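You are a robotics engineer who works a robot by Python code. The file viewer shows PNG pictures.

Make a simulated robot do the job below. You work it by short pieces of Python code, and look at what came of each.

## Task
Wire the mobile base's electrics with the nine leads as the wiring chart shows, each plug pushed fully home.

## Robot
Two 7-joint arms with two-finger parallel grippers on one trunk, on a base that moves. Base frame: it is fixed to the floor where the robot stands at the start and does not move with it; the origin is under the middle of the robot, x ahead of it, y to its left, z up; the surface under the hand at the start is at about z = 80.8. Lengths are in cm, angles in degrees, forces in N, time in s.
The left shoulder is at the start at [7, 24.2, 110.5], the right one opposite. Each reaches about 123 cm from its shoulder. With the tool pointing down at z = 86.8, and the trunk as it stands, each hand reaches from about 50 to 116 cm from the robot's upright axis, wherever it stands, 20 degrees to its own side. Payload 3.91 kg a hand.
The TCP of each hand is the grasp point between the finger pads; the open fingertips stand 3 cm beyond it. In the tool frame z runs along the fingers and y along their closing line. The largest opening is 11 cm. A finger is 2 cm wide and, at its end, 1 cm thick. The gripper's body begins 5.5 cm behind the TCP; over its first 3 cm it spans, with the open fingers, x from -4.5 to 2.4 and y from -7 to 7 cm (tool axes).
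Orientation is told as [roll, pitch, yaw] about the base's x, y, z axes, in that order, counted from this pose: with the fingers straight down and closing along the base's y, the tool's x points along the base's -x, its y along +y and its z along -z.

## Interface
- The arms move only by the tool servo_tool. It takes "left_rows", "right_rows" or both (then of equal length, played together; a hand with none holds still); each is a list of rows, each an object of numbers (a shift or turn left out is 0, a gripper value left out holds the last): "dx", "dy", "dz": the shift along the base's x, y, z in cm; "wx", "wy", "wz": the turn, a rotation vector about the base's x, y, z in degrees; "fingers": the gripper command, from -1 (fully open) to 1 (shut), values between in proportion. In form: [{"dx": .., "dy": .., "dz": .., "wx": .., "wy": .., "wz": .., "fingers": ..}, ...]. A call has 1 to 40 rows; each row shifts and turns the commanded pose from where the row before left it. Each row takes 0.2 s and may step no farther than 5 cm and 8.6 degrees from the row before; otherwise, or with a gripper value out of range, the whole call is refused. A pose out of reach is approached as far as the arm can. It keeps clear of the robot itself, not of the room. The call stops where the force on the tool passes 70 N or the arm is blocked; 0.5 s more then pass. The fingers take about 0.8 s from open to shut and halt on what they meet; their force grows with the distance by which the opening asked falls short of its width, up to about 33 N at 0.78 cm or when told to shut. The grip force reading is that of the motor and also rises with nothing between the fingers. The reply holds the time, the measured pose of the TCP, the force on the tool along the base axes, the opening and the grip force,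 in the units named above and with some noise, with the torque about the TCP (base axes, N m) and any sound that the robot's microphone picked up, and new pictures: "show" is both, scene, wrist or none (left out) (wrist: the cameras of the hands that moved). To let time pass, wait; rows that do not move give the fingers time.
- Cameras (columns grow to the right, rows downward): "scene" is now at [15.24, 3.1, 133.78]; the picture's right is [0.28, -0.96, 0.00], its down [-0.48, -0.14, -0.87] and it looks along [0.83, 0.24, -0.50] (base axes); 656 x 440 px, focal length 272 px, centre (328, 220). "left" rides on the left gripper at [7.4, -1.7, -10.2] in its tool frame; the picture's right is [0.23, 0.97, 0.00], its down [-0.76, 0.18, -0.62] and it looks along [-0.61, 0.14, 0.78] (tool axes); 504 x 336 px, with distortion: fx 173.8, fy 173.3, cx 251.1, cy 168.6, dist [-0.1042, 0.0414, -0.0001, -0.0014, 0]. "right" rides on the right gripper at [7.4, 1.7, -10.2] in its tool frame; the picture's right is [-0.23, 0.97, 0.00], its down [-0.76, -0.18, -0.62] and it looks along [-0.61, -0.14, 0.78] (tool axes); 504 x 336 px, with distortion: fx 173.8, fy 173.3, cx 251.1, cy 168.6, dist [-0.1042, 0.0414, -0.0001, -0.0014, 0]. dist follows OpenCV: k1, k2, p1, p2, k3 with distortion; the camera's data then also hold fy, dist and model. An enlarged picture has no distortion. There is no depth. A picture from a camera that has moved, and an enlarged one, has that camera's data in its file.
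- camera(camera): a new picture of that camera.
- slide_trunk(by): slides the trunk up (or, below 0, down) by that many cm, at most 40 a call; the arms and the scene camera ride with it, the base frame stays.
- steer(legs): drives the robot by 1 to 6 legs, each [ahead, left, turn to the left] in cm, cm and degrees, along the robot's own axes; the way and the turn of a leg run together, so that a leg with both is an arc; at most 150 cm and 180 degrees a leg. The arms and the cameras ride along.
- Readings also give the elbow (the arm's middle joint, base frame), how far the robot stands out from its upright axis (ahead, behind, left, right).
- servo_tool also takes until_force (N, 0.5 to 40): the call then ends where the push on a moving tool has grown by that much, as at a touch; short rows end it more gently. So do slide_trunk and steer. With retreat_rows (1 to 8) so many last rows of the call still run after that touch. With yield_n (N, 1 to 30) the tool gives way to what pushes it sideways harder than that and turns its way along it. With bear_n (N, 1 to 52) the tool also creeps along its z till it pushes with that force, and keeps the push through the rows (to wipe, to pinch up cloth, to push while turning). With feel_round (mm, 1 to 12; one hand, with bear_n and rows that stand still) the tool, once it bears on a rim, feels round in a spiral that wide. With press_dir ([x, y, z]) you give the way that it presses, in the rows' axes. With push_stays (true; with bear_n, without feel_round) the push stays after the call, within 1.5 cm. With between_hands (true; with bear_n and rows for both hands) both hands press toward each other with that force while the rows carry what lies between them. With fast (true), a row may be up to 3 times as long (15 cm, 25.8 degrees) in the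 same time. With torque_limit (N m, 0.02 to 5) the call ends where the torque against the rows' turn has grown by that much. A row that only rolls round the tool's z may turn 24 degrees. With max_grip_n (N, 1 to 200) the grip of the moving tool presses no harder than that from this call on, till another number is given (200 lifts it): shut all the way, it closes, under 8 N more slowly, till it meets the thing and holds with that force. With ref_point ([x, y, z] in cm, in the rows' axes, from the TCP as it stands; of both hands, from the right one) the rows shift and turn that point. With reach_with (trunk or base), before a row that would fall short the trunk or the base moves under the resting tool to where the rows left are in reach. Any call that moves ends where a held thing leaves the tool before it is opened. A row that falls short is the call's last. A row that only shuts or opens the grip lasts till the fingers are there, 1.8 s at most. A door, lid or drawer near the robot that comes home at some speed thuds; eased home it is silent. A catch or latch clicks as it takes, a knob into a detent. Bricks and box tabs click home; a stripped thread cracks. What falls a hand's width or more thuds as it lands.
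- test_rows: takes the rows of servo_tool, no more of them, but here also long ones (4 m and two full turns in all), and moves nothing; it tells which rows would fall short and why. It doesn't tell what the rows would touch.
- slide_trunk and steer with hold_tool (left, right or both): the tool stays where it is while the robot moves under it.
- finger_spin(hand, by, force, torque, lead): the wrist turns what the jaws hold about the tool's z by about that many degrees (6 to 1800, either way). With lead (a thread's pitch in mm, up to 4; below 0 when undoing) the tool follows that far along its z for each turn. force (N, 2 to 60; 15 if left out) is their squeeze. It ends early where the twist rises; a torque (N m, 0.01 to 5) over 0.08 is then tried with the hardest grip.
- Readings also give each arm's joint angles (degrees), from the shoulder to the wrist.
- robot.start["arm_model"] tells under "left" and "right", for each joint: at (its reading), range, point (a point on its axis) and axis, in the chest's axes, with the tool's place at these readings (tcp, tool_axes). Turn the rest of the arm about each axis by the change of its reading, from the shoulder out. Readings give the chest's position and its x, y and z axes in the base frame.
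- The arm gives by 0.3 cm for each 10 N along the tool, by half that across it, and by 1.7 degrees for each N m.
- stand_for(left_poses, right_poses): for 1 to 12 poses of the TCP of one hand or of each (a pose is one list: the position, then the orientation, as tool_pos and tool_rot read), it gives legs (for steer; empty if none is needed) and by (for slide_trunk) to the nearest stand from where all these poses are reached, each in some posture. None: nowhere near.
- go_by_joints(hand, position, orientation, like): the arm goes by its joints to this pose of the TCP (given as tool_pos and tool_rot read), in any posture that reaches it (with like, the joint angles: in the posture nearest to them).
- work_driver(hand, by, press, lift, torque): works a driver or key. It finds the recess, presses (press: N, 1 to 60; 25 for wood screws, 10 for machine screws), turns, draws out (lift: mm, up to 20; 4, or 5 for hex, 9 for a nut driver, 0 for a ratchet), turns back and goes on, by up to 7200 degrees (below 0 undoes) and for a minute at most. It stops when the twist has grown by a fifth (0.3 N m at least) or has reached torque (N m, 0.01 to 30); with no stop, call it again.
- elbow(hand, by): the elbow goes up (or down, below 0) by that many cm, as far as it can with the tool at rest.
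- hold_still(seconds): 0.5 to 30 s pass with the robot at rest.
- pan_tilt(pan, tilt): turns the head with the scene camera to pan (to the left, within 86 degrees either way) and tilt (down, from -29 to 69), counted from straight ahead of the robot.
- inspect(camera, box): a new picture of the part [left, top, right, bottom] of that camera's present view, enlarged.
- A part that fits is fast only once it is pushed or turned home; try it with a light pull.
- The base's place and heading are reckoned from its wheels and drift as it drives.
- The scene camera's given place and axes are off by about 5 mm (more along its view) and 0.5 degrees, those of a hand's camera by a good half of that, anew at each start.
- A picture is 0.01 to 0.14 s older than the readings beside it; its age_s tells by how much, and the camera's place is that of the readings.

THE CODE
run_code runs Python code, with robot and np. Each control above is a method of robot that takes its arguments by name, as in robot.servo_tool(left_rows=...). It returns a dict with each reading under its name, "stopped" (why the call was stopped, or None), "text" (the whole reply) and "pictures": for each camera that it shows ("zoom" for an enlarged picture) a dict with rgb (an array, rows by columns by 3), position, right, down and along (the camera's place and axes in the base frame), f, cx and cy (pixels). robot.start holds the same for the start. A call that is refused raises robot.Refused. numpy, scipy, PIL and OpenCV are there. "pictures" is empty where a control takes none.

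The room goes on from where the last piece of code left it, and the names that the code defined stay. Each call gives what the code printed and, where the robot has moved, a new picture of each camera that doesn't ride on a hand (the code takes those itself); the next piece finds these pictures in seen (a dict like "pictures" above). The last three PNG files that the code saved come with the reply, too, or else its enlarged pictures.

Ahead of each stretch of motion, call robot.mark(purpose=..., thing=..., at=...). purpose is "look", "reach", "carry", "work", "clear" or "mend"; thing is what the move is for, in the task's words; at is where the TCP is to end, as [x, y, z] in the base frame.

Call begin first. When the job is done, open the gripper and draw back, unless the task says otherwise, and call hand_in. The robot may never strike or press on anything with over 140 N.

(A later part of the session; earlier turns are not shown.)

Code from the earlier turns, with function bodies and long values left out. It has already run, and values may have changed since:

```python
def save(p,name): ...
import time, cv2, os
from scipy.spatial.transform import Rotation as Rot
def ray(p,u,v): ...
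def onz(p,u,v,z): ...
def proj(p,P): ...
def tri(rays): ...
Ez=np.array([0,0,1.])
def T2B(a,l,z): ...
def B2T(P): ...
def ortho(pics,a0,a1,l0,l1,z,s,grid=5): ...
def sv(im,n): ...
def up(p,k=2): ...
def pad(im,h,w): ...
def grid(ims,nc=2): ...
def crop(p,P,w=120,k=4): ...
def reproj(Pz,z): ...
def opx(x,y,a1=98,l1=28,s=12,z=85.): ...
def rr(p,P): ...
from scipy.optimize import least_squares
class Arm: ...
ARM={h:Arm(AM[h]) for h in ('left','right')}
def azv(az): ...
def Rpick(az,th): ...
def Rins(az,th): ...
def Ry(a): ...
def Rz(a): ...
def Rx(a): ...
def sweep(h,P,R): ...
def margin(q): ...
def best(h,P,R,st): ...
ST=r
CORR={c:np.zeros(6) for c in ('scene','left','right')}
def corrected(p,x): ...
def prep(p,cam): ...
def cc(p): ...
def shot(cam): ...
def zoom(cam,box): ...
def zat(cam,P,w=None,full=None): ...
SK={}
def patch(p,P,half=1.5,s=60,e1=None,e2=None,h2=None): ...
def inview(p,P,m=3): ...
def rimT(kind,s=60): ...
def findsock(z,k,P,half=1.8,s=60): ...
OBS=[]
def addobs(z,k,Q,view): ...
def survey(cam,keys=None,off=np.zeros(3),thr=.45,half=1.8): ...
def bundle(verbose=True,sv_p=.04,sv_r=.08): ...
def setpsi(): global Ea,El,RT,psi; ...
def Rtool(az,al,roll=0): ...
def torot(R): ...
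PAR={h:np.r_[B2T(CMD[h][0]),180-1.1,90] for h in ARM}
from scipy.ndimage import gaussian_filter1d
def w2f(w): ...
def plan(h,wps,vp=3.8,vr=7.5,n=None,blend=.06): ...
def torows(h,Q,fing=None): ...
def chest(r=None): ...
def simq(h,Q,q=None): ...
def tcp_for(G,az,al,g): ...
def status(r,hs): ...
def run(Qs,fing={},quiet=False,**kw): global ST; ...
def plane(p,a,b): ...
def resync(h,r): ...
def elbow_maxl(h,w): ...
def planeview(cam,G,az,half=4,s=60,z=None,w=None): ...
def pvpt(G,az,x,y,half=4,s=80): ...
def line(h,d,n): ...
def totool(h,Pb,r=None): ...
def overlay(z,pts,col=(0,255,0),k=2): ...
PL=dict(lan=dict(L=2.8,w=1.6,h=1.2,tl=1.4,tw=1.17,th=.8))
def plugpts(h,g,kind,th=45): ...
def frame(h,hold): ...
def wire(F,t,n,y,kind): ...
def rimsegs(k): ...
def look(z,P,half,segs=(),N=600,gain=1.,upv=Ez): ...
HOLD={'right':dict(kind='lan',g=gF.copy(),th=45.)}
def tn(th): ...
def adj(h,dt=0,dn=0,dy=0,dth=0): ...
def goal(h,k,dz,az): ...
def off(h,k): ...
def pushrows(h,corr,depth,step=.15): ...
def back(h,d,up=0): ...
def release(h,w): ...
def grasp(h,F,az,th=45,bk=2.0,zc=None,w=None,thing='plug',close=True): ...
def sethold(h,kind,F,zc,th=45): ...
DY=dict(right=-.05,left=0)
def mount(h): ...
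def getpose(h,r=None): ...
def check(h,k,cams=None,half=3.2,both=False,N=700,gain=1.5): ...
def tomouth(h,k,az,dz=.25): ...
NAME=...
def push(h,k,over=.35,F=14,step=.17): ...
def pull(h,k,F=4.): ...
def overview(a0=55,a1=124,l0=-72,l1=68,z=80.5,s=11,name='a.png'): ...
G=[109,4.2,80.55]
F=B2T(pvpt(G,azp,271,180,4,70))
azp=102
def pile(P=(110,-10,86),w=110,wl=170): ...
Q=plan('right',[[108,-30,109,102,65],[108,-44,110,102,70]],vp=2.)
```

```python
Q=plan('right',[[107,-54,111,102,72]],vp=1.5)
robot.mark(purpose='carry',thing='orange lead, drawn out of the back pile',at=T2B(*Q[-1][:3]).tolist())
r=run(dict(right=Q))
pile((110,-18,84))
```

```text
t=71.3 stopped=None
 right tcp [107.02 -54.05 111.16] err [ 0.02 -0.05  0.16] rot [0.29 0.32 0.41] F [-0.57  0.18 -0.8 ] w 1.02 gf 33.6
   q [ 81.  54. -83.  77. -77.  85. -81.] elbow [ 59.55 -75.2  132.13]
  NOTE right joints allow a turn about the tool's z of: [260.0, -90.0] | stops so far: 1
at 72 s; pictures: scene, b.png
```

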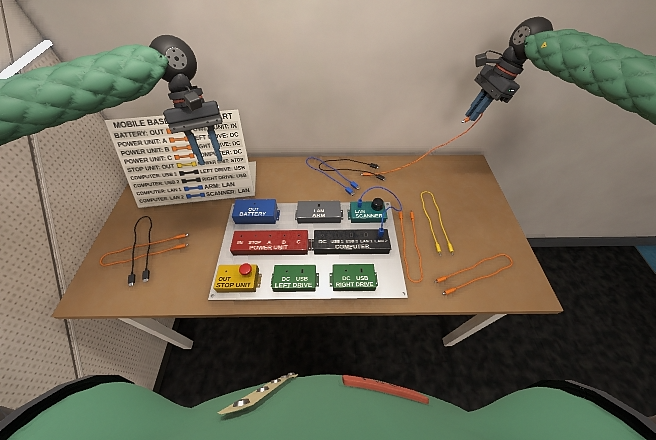

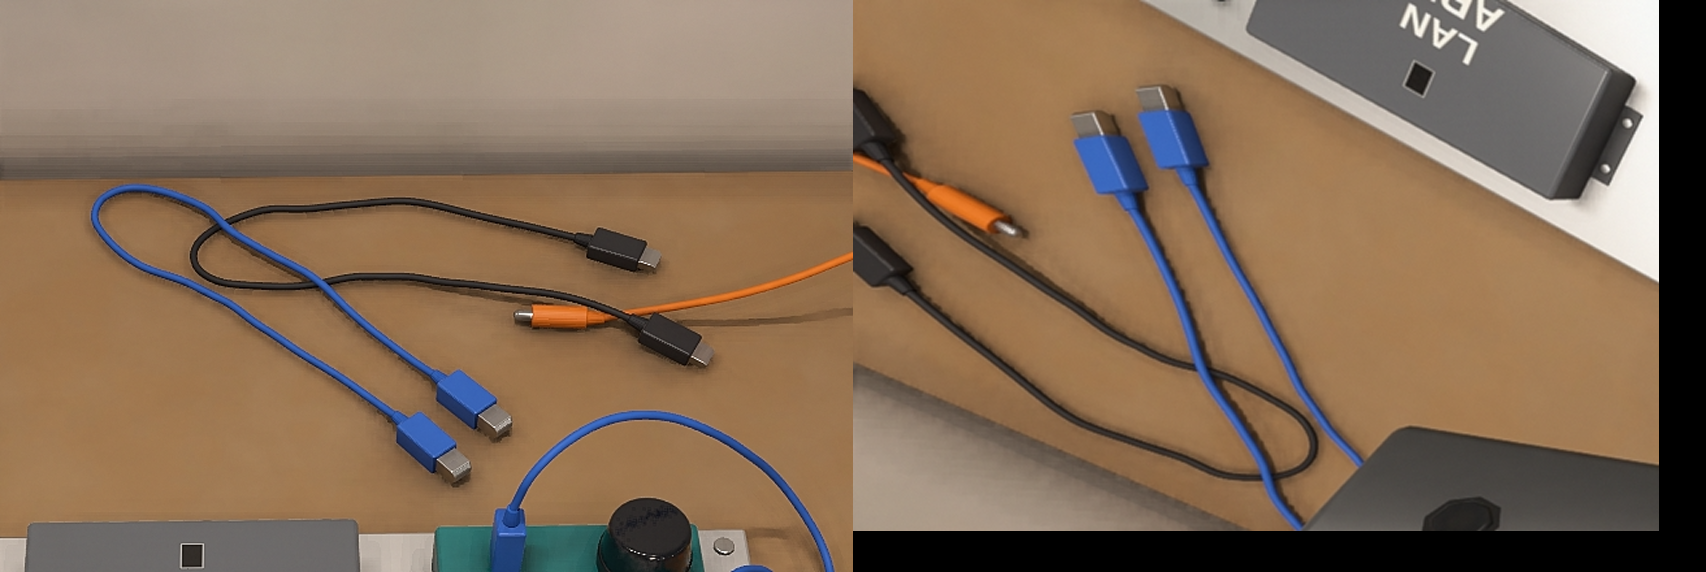

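```python
def plan(h,wps,vp=3.8,vr=7.5,n=None,blend=.06,ramp=2.5,start=None):
    W=np.vstack([PAR[h] if start is None else start]+[np.array(w,float) for w in wps])
    seg=np.maximum(np.linalg.norm(np.diff(W[:,:3],axis=0),axis=1)/vp,np.linalg.norm(np.diff(W[:,3:],axis=0),axis=1)/vr)+1e-6
    s=np.r_[0,np.cumsum(seg)];N=400;u=np.linspace(0,s[-1],N)
    Q=np.stack([np.interp(u,s,W[:,i]) for i in range(5)],1)
    if len(W)>2:
        Qe=np.vstack([2*Q[0]-Q[:0:-1],Q,2*Q[-1]-Q[-2::-1]]);sg=min(blend*N,.9/s[-1]*N)
        Q=gaussian_filter1d(Qe,sg,axis=0)[N-1:2*N-1]
    L=s[-1];n=n or max(1,int(np.ceil(L+min(L,ramp))))
    tt=(np.arange(n)+.5);rp=min(ramp,n/2)
    v=np.minimum(1,np.minimum(tt,n-tt)/rp);f=np.cumsum(v)/v.sum()
    return np.stack([np.interp(f*(N-1),np.arange(N),Q[:,i]) for i in range(5)],1)
Q=plan('right',[[107,-60,116,104,74],[106,-58,123,110,78]],vp=1.8)
robot.mark(purpose='carry',thing='orange lead, drawn out of the back pile',at=T2B(*Q[-1][:3]).tolist())
r=run(dict(right=Q))
pile((110,-25,84))
```

```text
t=74.5 stopped=None
 right tcp [106.06 -58.13 123.12] err [ 0.06 -0.13  0.12] rot [ 0.29  0.53 -0.03] F [ 0.1  -0.35 -0.3 ] w 1.02 gf 33.6
   q [ 89.  55. -83.  78. -80.  96. -87.] elbow [ 58.43 -76.53 137.36]
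  NOTE right joints allow a turn about the tool's z of: [260.0, -80.0] | stops so far: 1
at 75 s; pictures: scene, b.png
```

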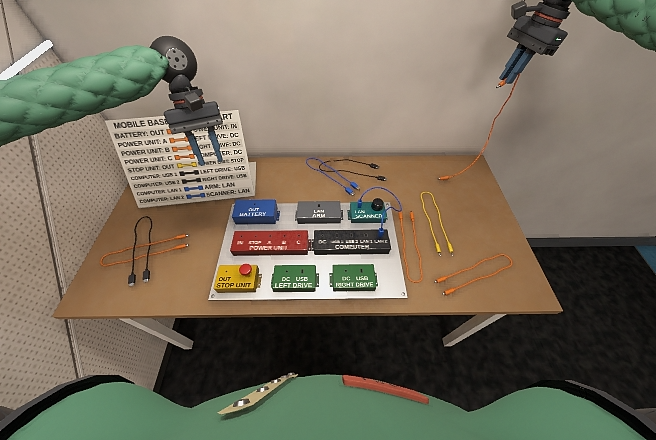

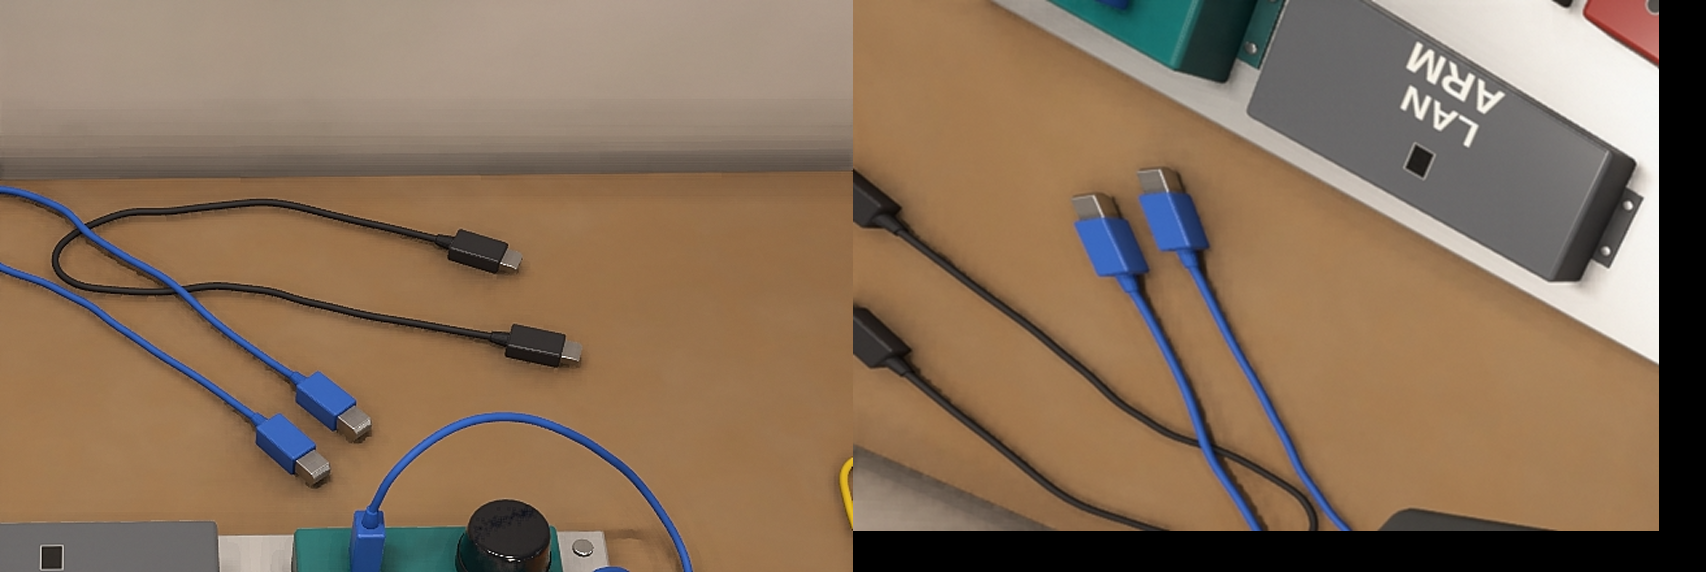

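```python
resync('right',ST);resync('left',ST)
Q=plan('right',[[103,-52,136,120,88],[100,-20,140,150,105],[88,0,138,170,115]],vp=3.4,ramp=6.5)
Ql=plan('left',[[88,16,104,90,135]],n=len(Q))
print(len(Q),robot.test_rows(right_rows=torows('right',Q),left_rows=torows('left',Ql))['text'])
np.set_printoptions(precision=0);print(simq('right',Q)[::4]);print(simq('left',Ql)[::4]);np.set_printoptions(precision=2)
print(np.round([elbow_maxl('left',w) for w in Ql],0))
```

```text
28 every row is in reach
[[ 89.  54. -83.  77. -80.  95. -88.   0.  60. -76. 137.]
 [ 93.  54. -83.  81. -82.  99. -87.   0.  60. -76. 139.]
 [ 98.  51. -83.  88. -85. 104. -87.   0.  62. -74. 143.]
 [100.  43. -83.  94. -89. 104. -86.   0.  67. -69. 145.]
 [102.  34. -84.  97. -93. 103. -87.   0.  71. -62. 147.]
 [103.  27. -84. 104. -96. 101. -85.   0.  74. -56. 149.]
 [103.  20. -85. 108. -99.  99. -83.   0.  76. -50. 150.]]
[[ 80.  59. -83. 108. 107. -98.  71.   0.  59.  58. 133.]
 [ 80.  58. -84. 112.  96. -96.  59.   0.  59.  58. 133.]
 [ 79.  59. -85. 116.  85. -91.  44.   0.  58.  59. 132.]
 [ 77.  62. -85. 120.  78. -81.  29.   0.  56.  60. 132.]
 [ 74.  65. -84. 121.  76. -67.  10.   0.  53.  62. 131.]
 [ 70.  67. -83. 119.  85. -55. -15.   0.  51.  63. 130.]
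 [ 65.  67. -81. 113. 104. -50. -47.   0.  51.  62. 128.]]
[58. 58. 58. 58. 58. 58. 58. 58. 59. 59. 59. 60. 60. 60. 61. 61. 62. 62. 62. 62. 63. 63. 63. 63. 62. 62. 62. 62.]
at 75 s; pictures: scene
```

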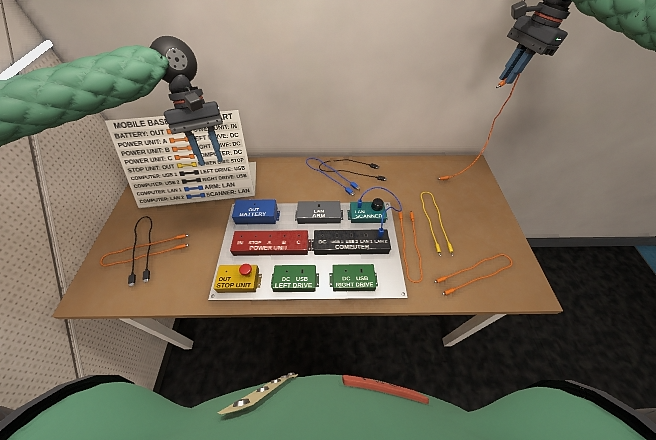

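```python
Ql=plan('left',[[90,13,101,90,135]],n=len(Q))
robot.mark(purpose='carry',thing='orange lead to the battery and power unit',at=T2B(*Q[-1][:3]).tolist())
r=run(dict(right=Q,left=Ql),fing=dict(left=4.))
sv(grid([up(zat('scene',T2B(94,0,98),w=130),1.3),up(shot('left'),1.6)]),'b.png')
```

```text
t=81.5 stopped=None
 right tcp [ 88.07   0.13 137.99] err [ 0.07  0.13 -0.01] rot [-0.03 -0.16  0.31] F [-0.49  1.1   0.4 ] w 1.02 gf 33.2
   q [104.  19. -84. 110. -99.  99. -82.] elbow [ 75.93 -48.72 150.68]
 left tcp [ 90.01  13.17 100.99] err [ 0.01  0.17 -0.01] rot [-0.11  0.05 -0.12] F [-0.06 -0.19 -0.4 ] w 3.99 gf 0.0
   q [ 62.  61. -79. 108. 110. -51. -59.] elbow [ 53.3   60.41 124.25]
  NOTE left joints allow a turn about the tool's z of: [110.0, -270.0] | right joints allow a turn about the tool's z of: [260.0, -90.0] | stops so far: 1
at 82 s; pictures: scene, b.png
```

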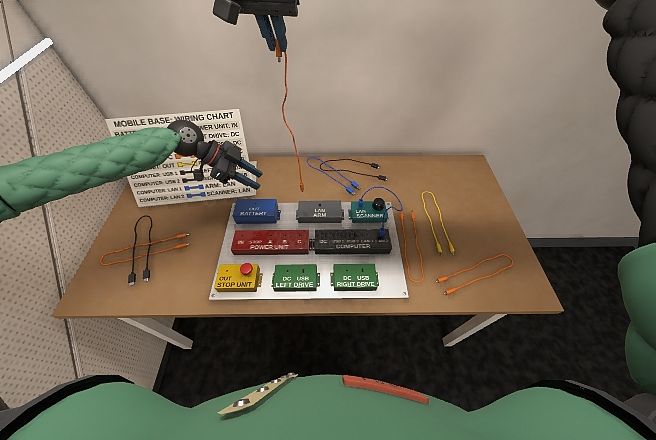

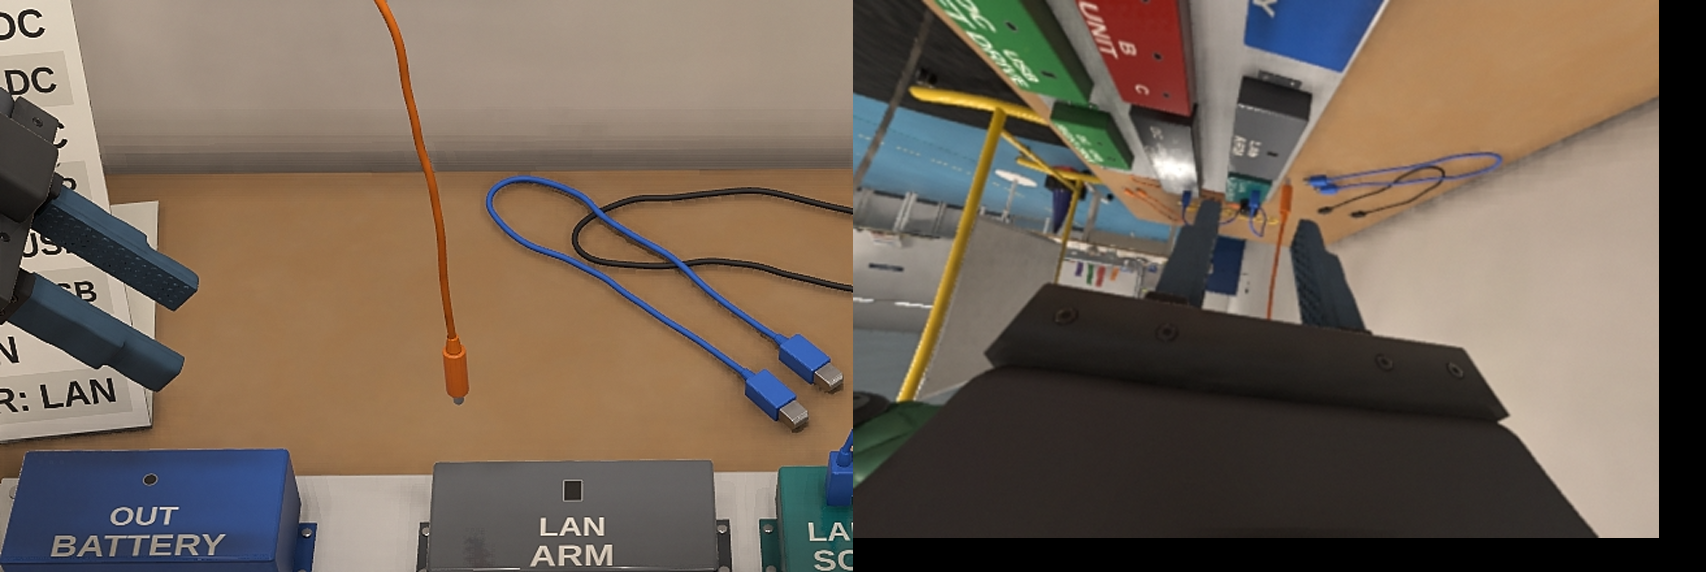

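```python
S=shot('scene');L=shot('left')
P,e=tri([ray(S,301.5,188),ray(L,(1286-853)/1.6,197/1.6)]);print(B2T(P),e)
ims=survey('left');bundle();setpsi()
zs=[];
for i in range(2):
    zs+=[zat('scene',P),zat('left',P)];time.sleep(.6)
sv(grid([look(z,P,4,N=560) for z in zs]),'b.png');Ph=P
```

```text
[93.59 -0.78 92.02] [0.022140254197661316, 0.022140254197655536]
n 141 rms 0.34 worst [(6, 'C', 1.1), (2, 'ARM', 0.9), (12, 'C', 0.9)]
scene [ 0.1  -0.36 -0.54  0.34 -0.48 -0.2 ] [0.11 0.12 0.08 0.08 0.07 0.06]
left [-0.06  0.07  0.22 -0.04 -0.43  0.03] [0.05 0.06 0.05 0.07 0.07 0.06]
right [-0.05 -0.21 -0.34 -0.05 -0.18 -0.32] [0.04 0.04 0.04 0.05 0.06 0.06]
heights [85.66 84.46 83.86 84.35 84.35 84.32 83.84 83.85] sd 0.04 0.03
psi 17.658442314649722
at 82 s; pictures: b.png
```

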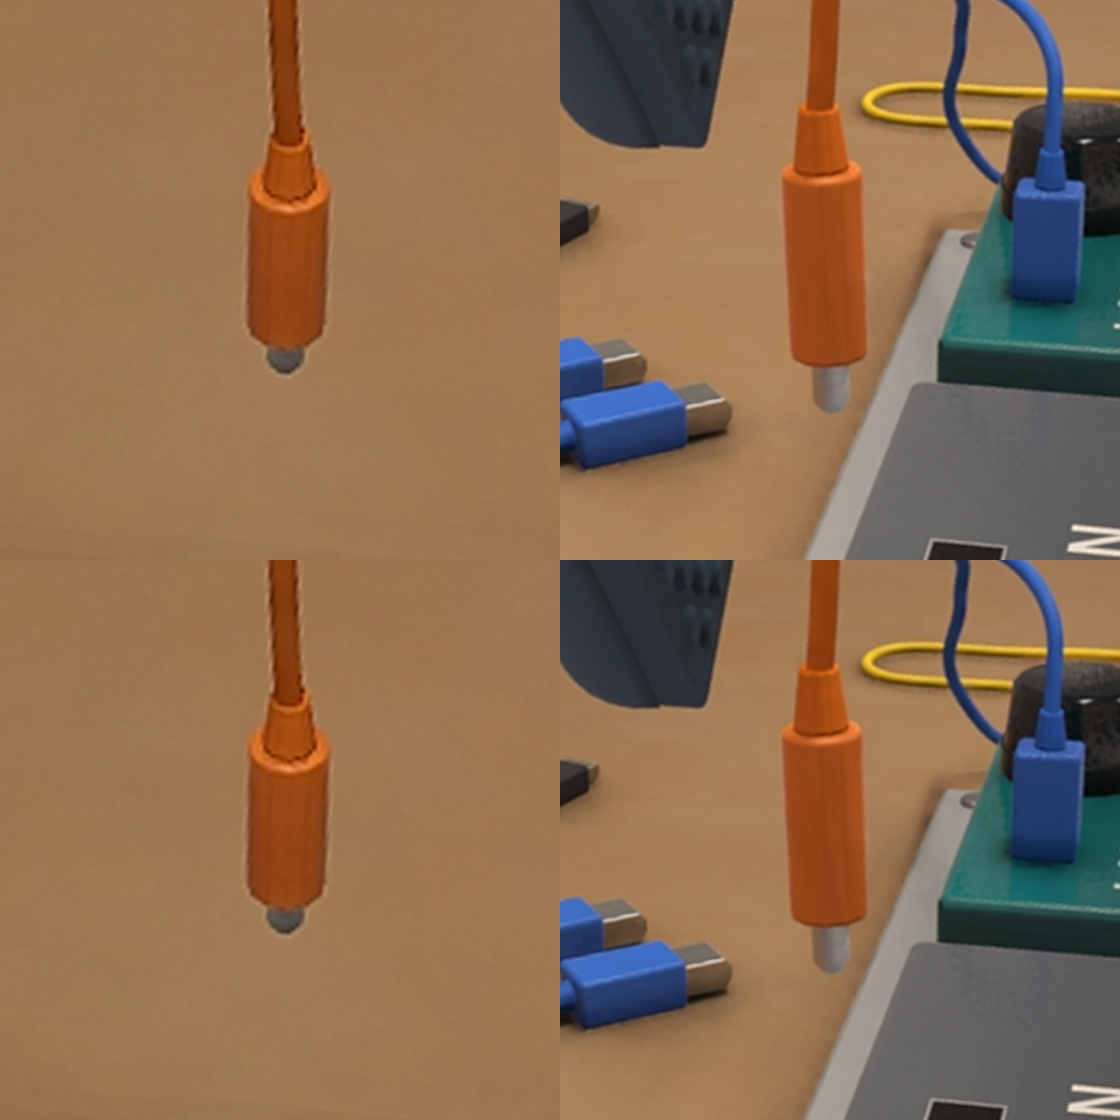

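```python
def lookray(z,P,half,N,x,y,upv=Ez):
    z=cc(z);d=P-z['position'];D=np.linalg.norm(d);d/=D;e1=upv-d*(upv@d);e1/=np.linalg.norm(e1);e2=np.cross(e1,d);s=N/2/half
    return rr(z,P+e1*(N/2-y-.5)/s+e2*(N/2-x-.5)/s)
Fr,e1=tri([lookray(zs[2],Ph,4,560,286,326),lookray(zs[3],Ph,4,560,269,357)])
Re,e2=tri([lookray(zs[2],Ph,4,560,288,193),lookray(zs[3],Ph,4,560,262,171)])
ax=B2T(Fr-Re);print(B2T(Fr),B2T(Re),e1,e2,ax/np.linalg.norm(ax)*57.3)
t_,n_=tn(45);gA=np.array([-1,0,3.])+1.95*t_+1.0*n_
mid=(Fr+Re)/2-1.35*Ez
g=tcp_for(B2T(mid),90,135,gA);print(g)
resync('left',ST)
robot.mark(purpose='reach',thing='orange lead, hanging second plug',at=T2B(*g[:3]).tolist())
r=run(dict(left=plan('left',[g+[0,4,.8,0,0],g],vp=2.2)))
HOLD['left']=dict(kind='dc',g=gA.copy(),th=45.)
zz=check('left',None)
```

```text
[93.78 -0.89 90.78] [93.84 -0.92 93.59] [0.035785624600903385, 0.03578562460092958] [0.024560852618134968, 0.02456085261811722] [ -1.2    0.66 -57.28]
[ 93.81   0.92  94.2   90.   135.  ]
t=84.5 stopped=None
 left tcp [93.98  0.85 94.22] err [ 0.17 -0.07  0.01] rot [-0.17  0.06 -0.14] F [-0.22 -0.35  0.8 ] w 3.99 gf 0.1
   q [ 61.  48. -83. 101. 103. -46. -53.] elbow [ 61.72  51.83 118.8 ]
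  NOTE left joints allow a turn about the tool's z of: [120.0, -260.0] | stops so far: 1
at 85 s; pictures: scene, b.png
```

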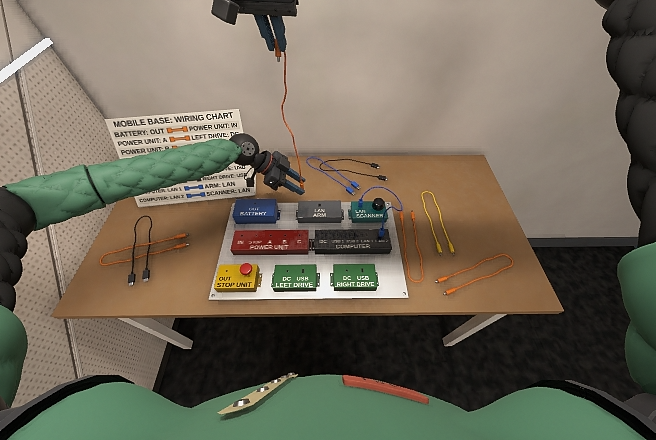

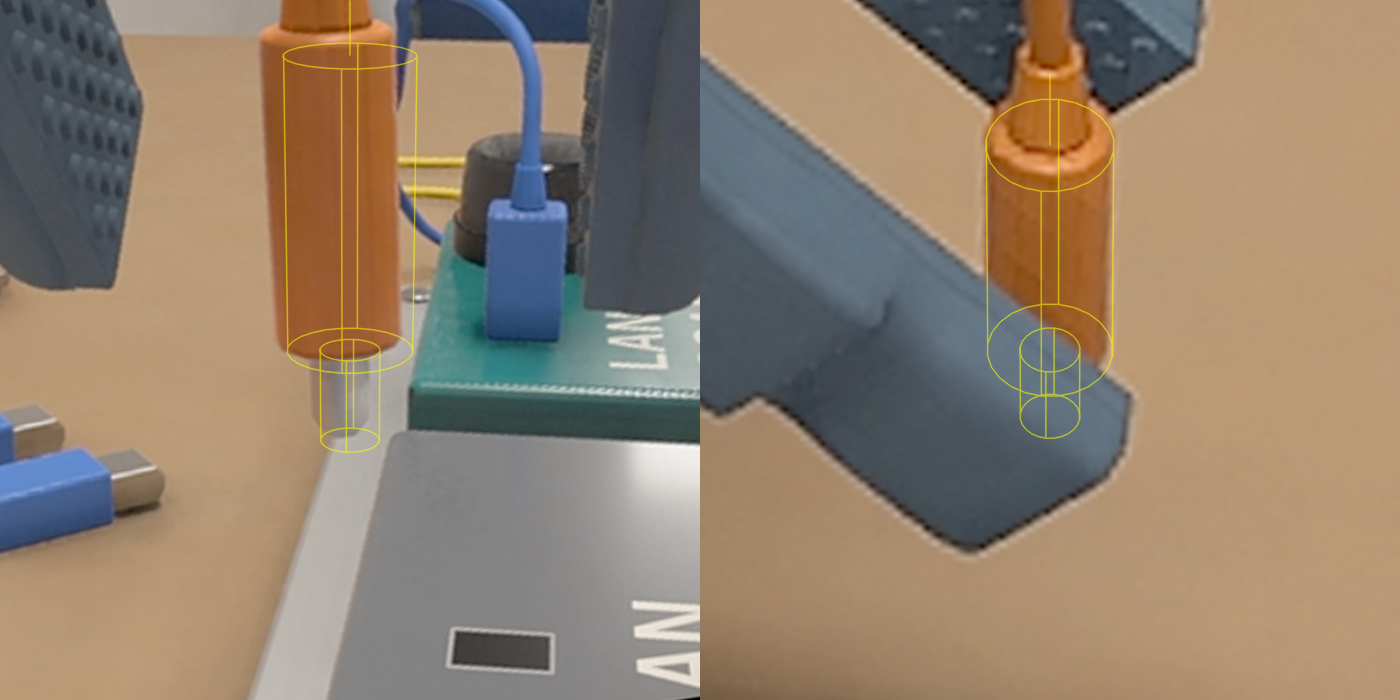

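```python
r=run(dict(left=line('left',[0,0,0],1)),fing=dict(left=0))
adj('left',dt=-.13)
resync('left',ST);resync('right',ST)
hv=goal('left','IN',.9+.7,90)
Qr=plan('right',[[94,6,124,180,125],[97,9,112,190,135]],vp=2.4)
Ql=plan('left',[[90,8,95,90,135],hv+[0,0,3,0,0],hv],n=len(Qr))
print(len(Qr),robot.test_rows(right_rows=torows('right',Qr),left_rows=torows('left',Ql))['text'])
print(np.round([elbow_maxl('left',w) for w in Ql],0))
robot.mark(purpose='carry',thing='orange lead to POWER UNIT: IN',at=T2B(*hv[:3]).tolist())
r=run(dict(right=Qr,left=Ql))
ims=survey('left')+survey('scene');bundle();setpsi()
zz=check('left','IN',both=True)
```

```text
t=85.3 stopped=None
 left tcp [93.74  0.85 94.29] err [-0.07 -0.07  0.09] rot [-0.13  0.02  0.31] F [-0.8   0.78  0.1 ] w 1.00 gf 33.0
   q [ 61.  48. -83. 101. 102. -45. -52.] elbow [ 61.88  51.96 118.73]
  NOTE left joints allow a turn about the tool's z of: [120.0, -260.0] | stops so far: 1
15 every row is in reach
[52. 53. 54. 56. 57. 58. 59. 60. 61. 62. 63. 64. 64. 64. 64.]
t=88.8 stopped=None
 right tcp [ 96.93   9.03 112.03] err [-0.07  0.03  0.03] rot [ 0.08  0.14 -0.03] F [-0.83  0.37  0.2 ] w 1.02 gf 32.4
   q [  91.   12. -103.  104. -139.   74.  -88.] elbow [ 78.96 -42.56 137.35]
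 left tcp [80.21 20.09 89.24] err [-0.06  0.08  0.06] rot [ 0.1   0.   -0.12] F [ 0.39 -0.44 -0.2 ] w 1.00 gf 33.0
   q [ 50.  69. -82. 111. 111. -42. -71.] elbow [ 45.32  64.1  123.13]
  NOTE left joints allow a turn about the tool's z of: [100.0, -280.0] | right joints allow a turn about the tool's z of: [290.0, -120.0] | stops so far: 1
n 160 rms 0.34 worst [(6, 'C', 1.1), (12, 'C', 1.0), (2, 'ARM', 0.9)]
scene [ 0.13 -0.36 -0.54  0.33 -0.51 -0.22] [0.1  0.11 0.08 0.07 0.07 0.05]
left [-0.03  0.02  0.28 -0.02 -0.42  0.  ] [0.04 0.05 0.05 0.07 0.06 0.05]
right [-0.06 -0.23 -0.34 -0.05 -0.16 -0.33] [0.04 0.04 0.04 0.05 0.06 0.06]
heights [85.65 84.44 83.84 84.33 84.33 84.32 83.83 83.84] sd 0.04 0.03
psi 17.68686136553812
front - socket [-0.03  0.07  1.67] axis [ -0.    0.1 -57.3] y [57.3  -0.15 -0.  ]
at 89 s; pictures: scene, b.png
```

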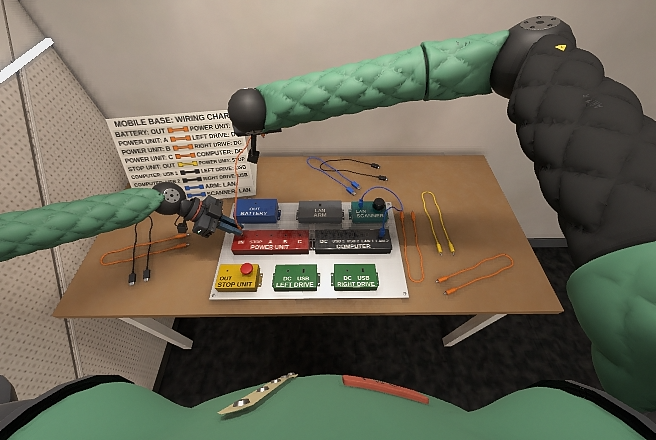

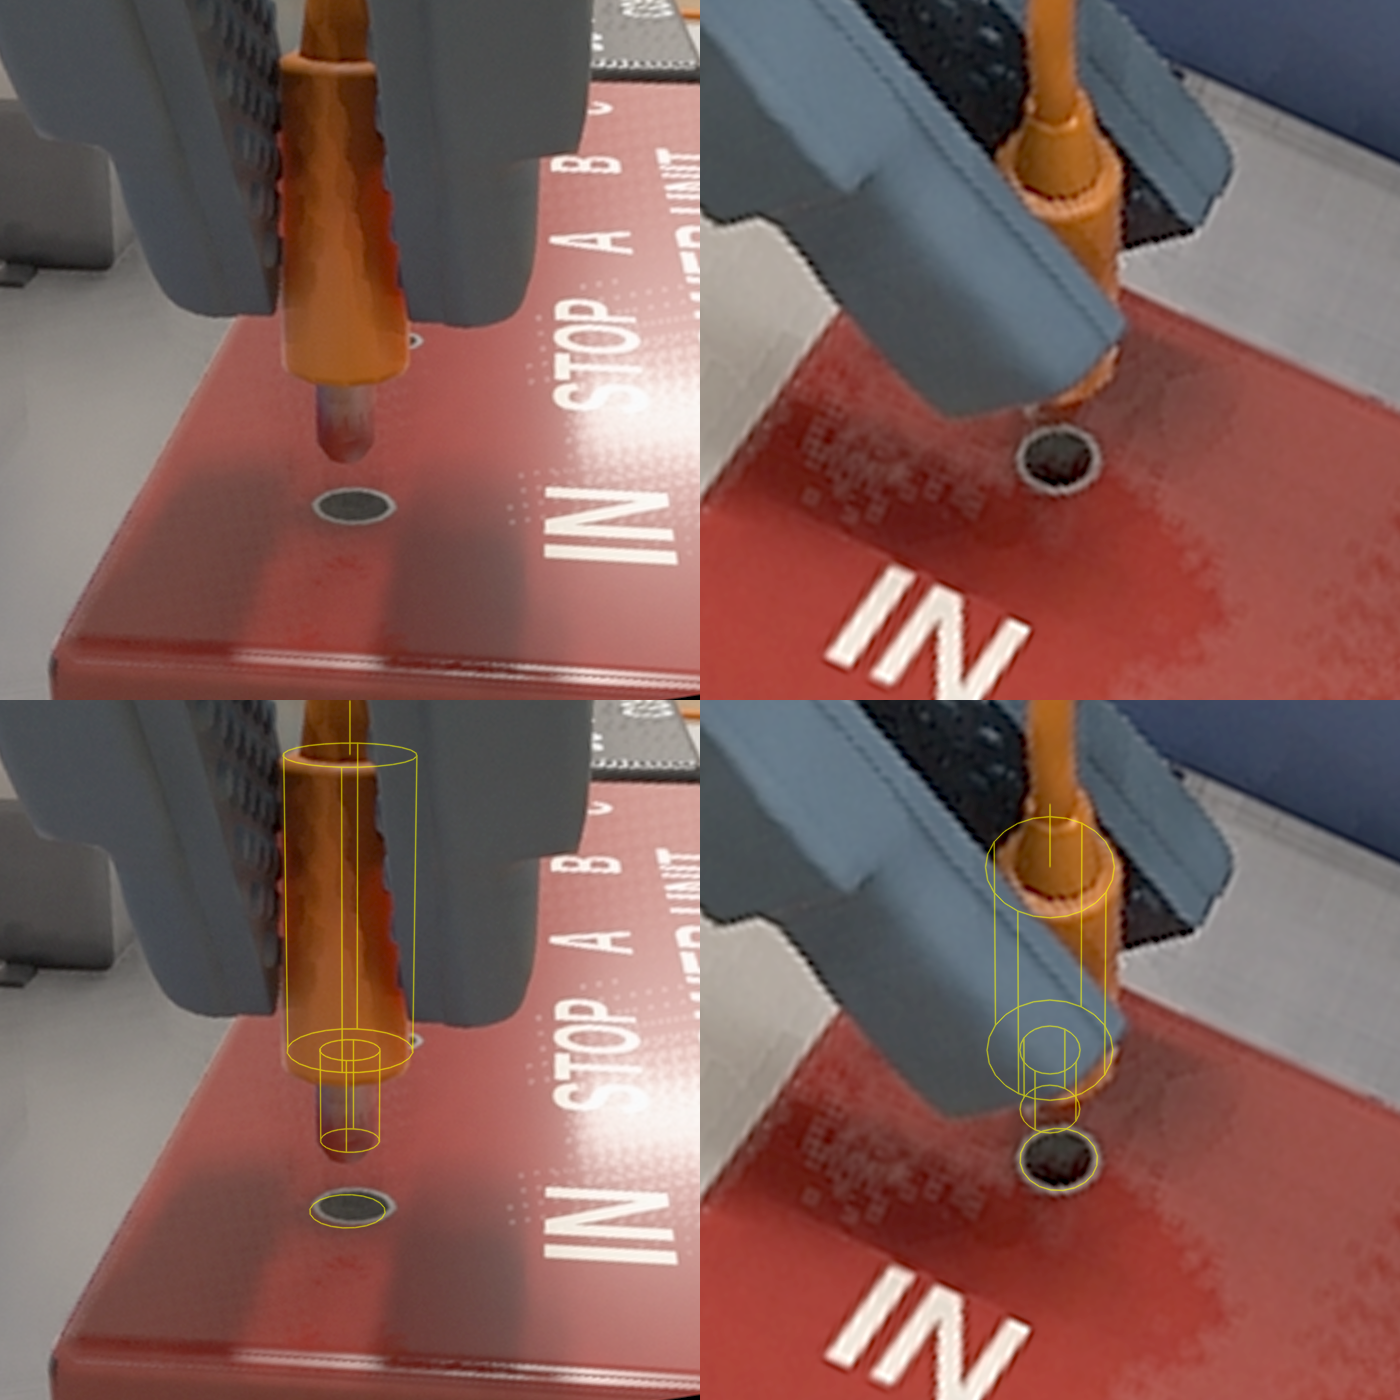

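```python
adj('left',dt=.12,dn=-.07,dy=.04)
def sockerr(h,k):
    z=zat(h,SK[k],w=130);Q,sc,im=findsock(z,k,SK[k])
    if sc<.4: print('socket not seen');return np.zeros(3)
    y=getpose(h)[1][:,1];d=Q-SK[k];e=(d@y)*y;print('socket seen at',B2T(d),round(float(sc),2));return B2T(e+.25*(d-e))
def push(h,k,over=.4,F=14,step=.17,e=None):
    e=sockerr(h,k) if e is None else np.array(e)
    o=off(h,k)-e;print('offset',o);robot.mark(purpose='work',thing=NAME[k],at=T2B(*(PAR[h][:3]-o)).tolist())
    gap=o[2]-PL[HOLD[h]['kind']]['tl']
    first=[PAR[h]+[-o[0],-o[1],-max(gap-.3,0)*f,0,0] for f in(.5,1)]
    D=o[2]+over-max(gap-.3,0);n=int(np.ceil(D/step))
    Q=np.array(first+[first[-1]+[0,0,-D*(i+1)/n,0,0] for i in range(n)])
    r=run({h:Q},until_force=F);print('after push',off(h,k));return r
def pull(h,k,F=5.):
    f=B2T(ST[h+'_force']);d=[f[0]*.012,f[1]*.012,(f[2]+F)*.03]
    r=run({h:np.vstack([line(h,d,2)]+[line(h,d,1)]*2)},quiet=True);print('pull force',B2T(r[h+'_force']),'off',off(h,k),[l for l in r['text'].split('\n') if 'heard' in l]);return r
r=push('left','IN')
zz=check('left','IN',both=True)
```

```text
socket seen at [-0.05 -0.13  0.  ] 0.81
offset [0.05 0.03 1.55]
t=91.5 stopped=None
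 left tcp [80.24 19.89 87.65] err [ 0.02 -0.09  0.42] rot [-0.3   0.09 -0.3 ] F [-2.26  1.14 12.9 ] w 1.00 gf 32.8
   q [ 49.  68. -81. 109. 112. -42. -73.] elbow [ 45.67  63.7  122.09]
  NOTE left joints allow a turn about the tool's z of: [100.0, -280.0] | heard: snap | stops so far: 1
after push [ 0.02 -0.18 -0.02]
front - socket [ 0.02 -0.18 -0.02] axis [ -0.09  -0.3  -57.3 ] y [57.3  -0.3  -0.09]
at 92 s; pictures: scene, b.png
```

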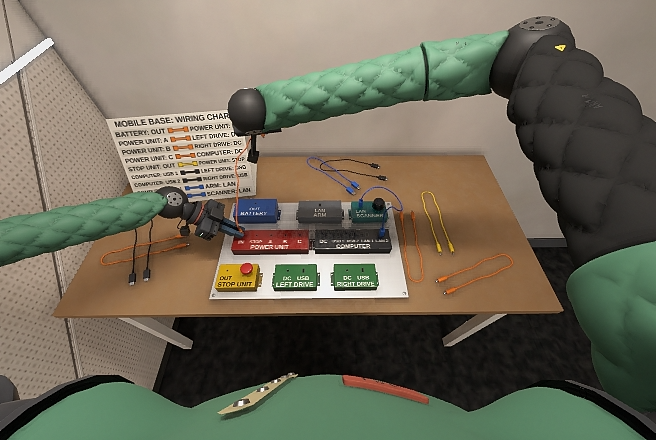

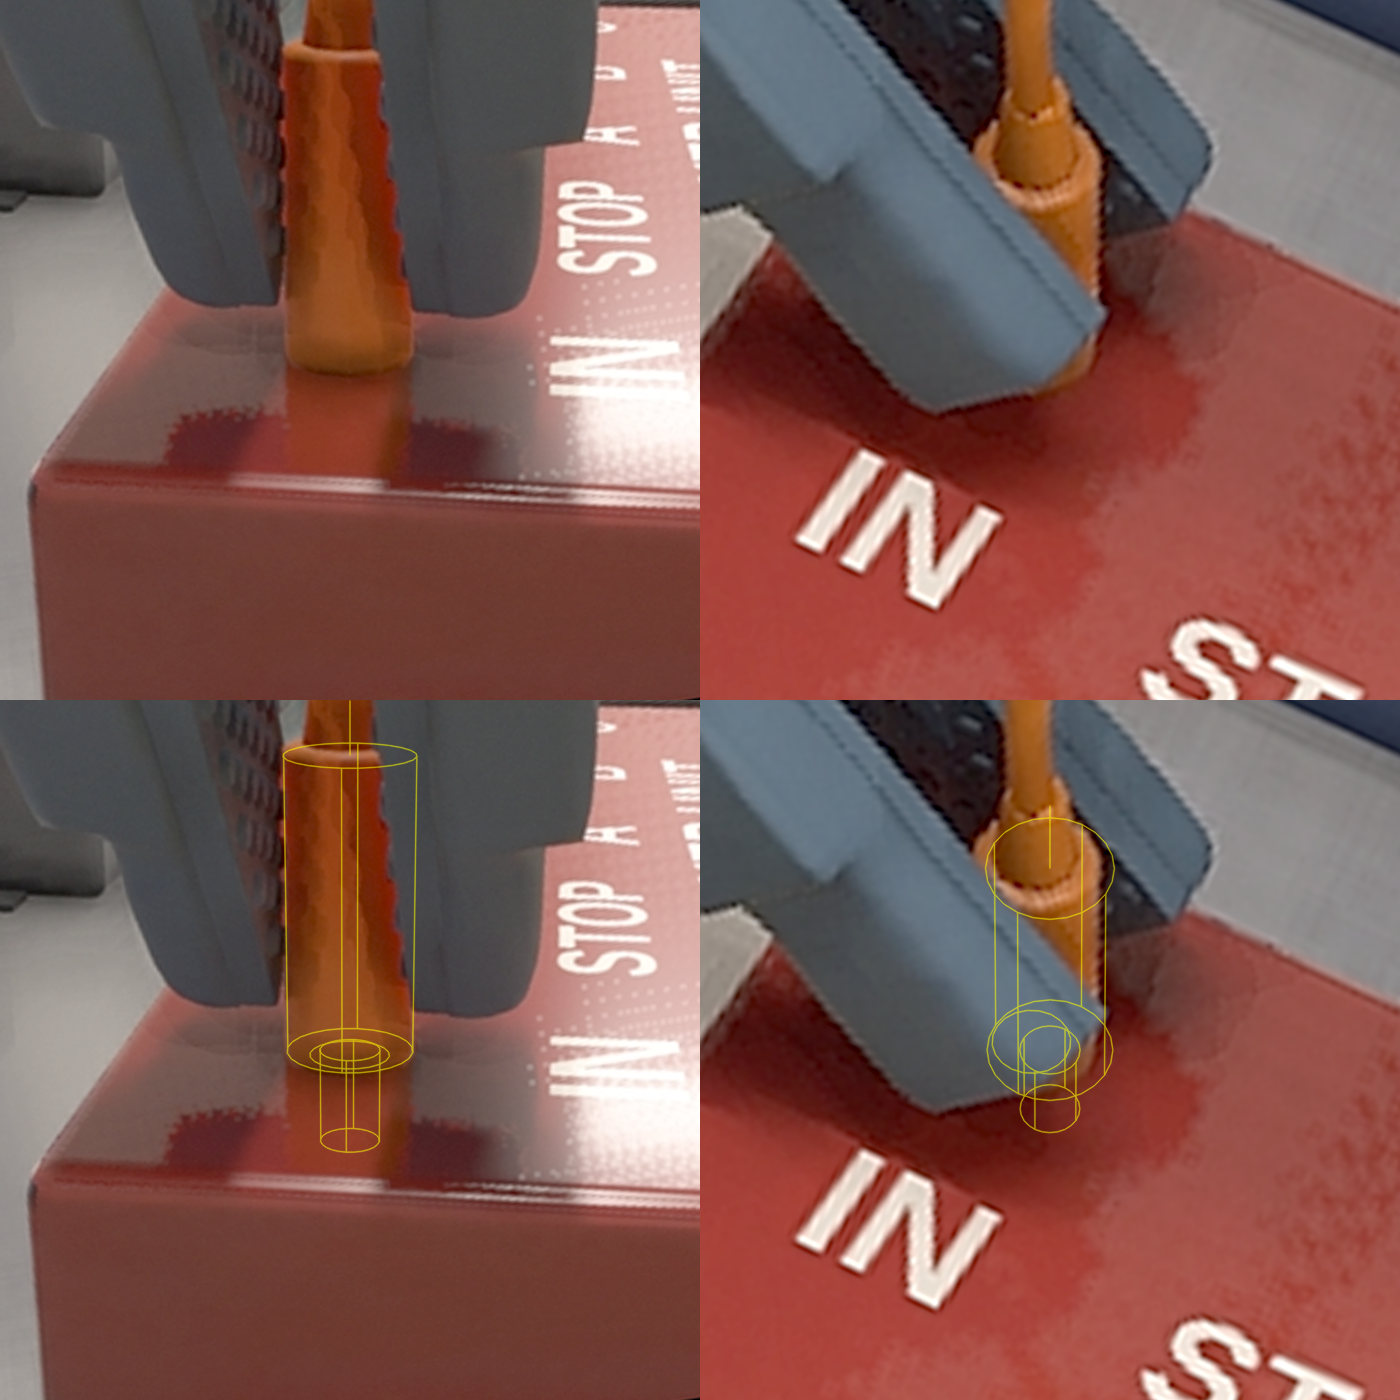

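```python
r=pull('left','IN',F=4)
if off('left','IN')[2]<.15:
    b=back('left',3.5,0.3)
    robot.mark(purpose='clear',thing='orange plug in POWER UNIT: IN',at=T2B(*b[:3]).tolist())
    release('left',2.6);b=back('left',3.5,.3);print(elbow_maxl('left',b))
    r=run(dict(left=plan('left',[b],vp=1.5)))
sv(grid([up(zat('scene',T2B(90,15,98),w=160),1.3),up(shot('right'),1.6)]),'b.png')
```

```text
pull force [-0.91 -2.86 -1.4 ] off [ 0.09 -0.28 -0.02] []
64.73942140087044
t=94.7 stopped=None
 left tcp [80.3  22.36 90.39] err [ 0.1  -0.11 -0.01] rot [-0.05  0.12 -0.23] F [-0.12 -0.38  0.5 ] w 2.62 gf 0.1
   q [ 51.  71. -81. 111. 114. -44. -74.] elbow [ 44.28  64.68 124.33]
  NOTE left joints allow a turn about the tool's z of: [100.0, -270.0] | stops so far: 1
at 95 s; pictures: scene, b.png
```

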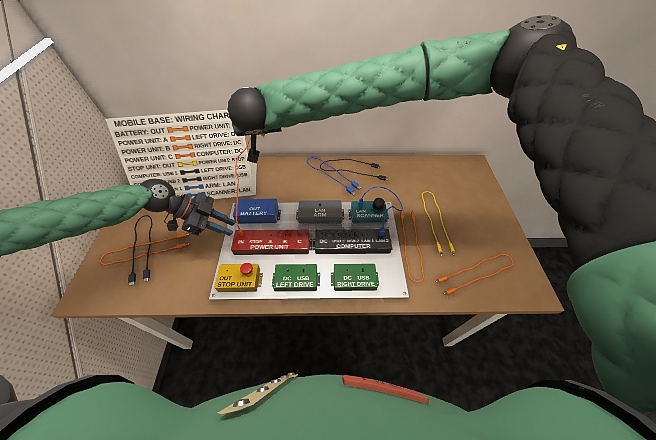

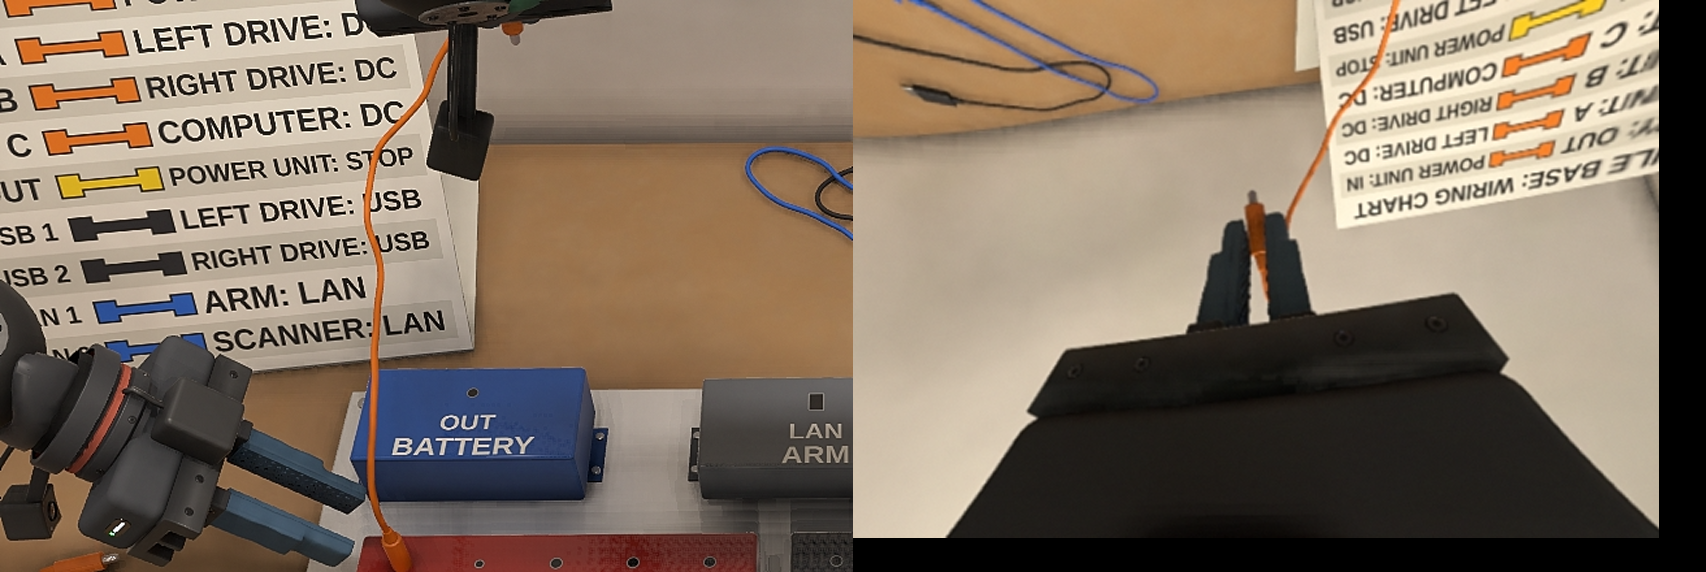

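```python
robot.mark(purpose='clear',thing='room for the left elbow at the wall',at=getpose('left')[0].tolist())
r=robot.steer(legs=[[0,-7,0]],hold_tool='both');ST=r;status(r,ARM);print(r['robot x, y, heading'],B2T(r['chest position']))
def reregister():
    n0=len(OBS);ims=survey('scene')+survey('left')+survey('right');new=OBS[n0:];del OBS[n0:]
    c=np.mean([SK[k] for k in SK],0)
    def tr(x,P): return c+Rz(np.radians(x[3]))@(P-c)+x[:3]
    def f(x):
        out=[]
        for o in new:
            e=CORR[o['cam']];q=o['R'].T@(tr(x,SK[o['k']])-o['pos'])-e[:3];q=Rot.from_rotvec(np.radians(e[3:])).inv().apply(q)
            out.append(np.cross(q,o['d'])/.05)
        return np.r_[np.concatenate(out),x[2]/.02]
    s=least_squares(f,np.zeros(4),loss='soft_l1');x=s.x;print('shift',B2T(x[:3]),x[3],'rms',np.sqrt(np.mean(f(x)**2))*.05,len(new))
    for o in OBS: o['pos']=tr(x,o['pos']);o['R']=Rz(np.radians(x[3]))@o['R']
    for k in SK: SK[k]=tr(x,SK[k])
    OBS.extend(new);bundle();setpsi()
reregister()
for h in ARM: resync(h,ST)
print({k:B2T(SK[k]).round(1).tolist() for k in SK})
```

```text
t=96.8 stopped=None
 left tcp [80.37 22.47 90.24] err [ 0.18 -0.   -0.16] rot [-0.13  0.08 -0.19] F [ 0.7  -0.43 -0.8 ] w 2.62 gf 0.1
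   q [ 48.  75. -79. 106. 121. -48. -84.] elbow [ 41.23  58.99 126.33]
 right tcp [ 96.93   9.02 112.  ] err [-0.08  0.07 -0.  ] rot [-0.03  0.24 -0.01] F [-0.09 -0.6   0.  ] w 1.02 gf 32.8
   q [  90.    5. -102.   97. -138.   75.  -87.] elbow [ 79.64 -42.67 136.94]
  NOTE stops so far: 1
[22.91, -9.5, 16.2] [ 20.15 -15.38 137.49]
shift [0.01 0.08 0.  ] 0.008901512431230716 rms 0.007620090332161141 17
n 177 rms 0.32 worst [(6, 'C', 1.1), (12, 'C', 1.0), (2, 'ARM', 0.9)]
scene [ 0.13 -0.38 -0.54  0.32 -0.51 -0.22] [0.1  0.11 0.08 0.07 0.07 0.05]
left [-0.03  0.02  0.26 -0.02 -0.41  0.01] [0.04 0.05 0.04 0.07 0.06 0.05]
right [-0.06 -0.22 -0.34 -0.05 -0.16 -0.34] [0.04 0.04 0.04 0.05 0.06 0.05]
heights [85.66 84.45 83.85 84.34 84.34 84.33 83.84 83.85] sd 0.04 0.03
psi 17.69927305388055
{'BAT': [92.5, 15.5, 85.7], 'ARM': [92.5, -6.5, 84.5], 'SCAN': [92.5, -20.5, 83.8], 'IN': [80.3, 18.2, 84.3], 'STOP': [80.3, 13.6, 84.3], 'A': [80.3, 9.0, 84.3], 'B': [80.3, 4.4, 84.3], 'C': [80.3, -0.2, 84.3], 'CDC': [80.3, -7.8, 84.3], 'U1': [80.3, -12.4, 84.3], 'U2': [80.3, -17.0, 84.3], 'L1': [80.3, -21.6, 84.3], 'L2': [80.3, -26.2, 84.3], 'SO': [68.1, 20.5, 84.3], 'LDC': [68.1, 2.8, 83.8], 'LU': [68.1, -1.8, 83.8], 'RDC': [68.1, -14.7, 83.8], 'RU': [68.0, -19.3, 83.8]}
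at 97 s; pictures: scene, 645_zoom.png, 646_zoom.png, 647_zoom.png
```

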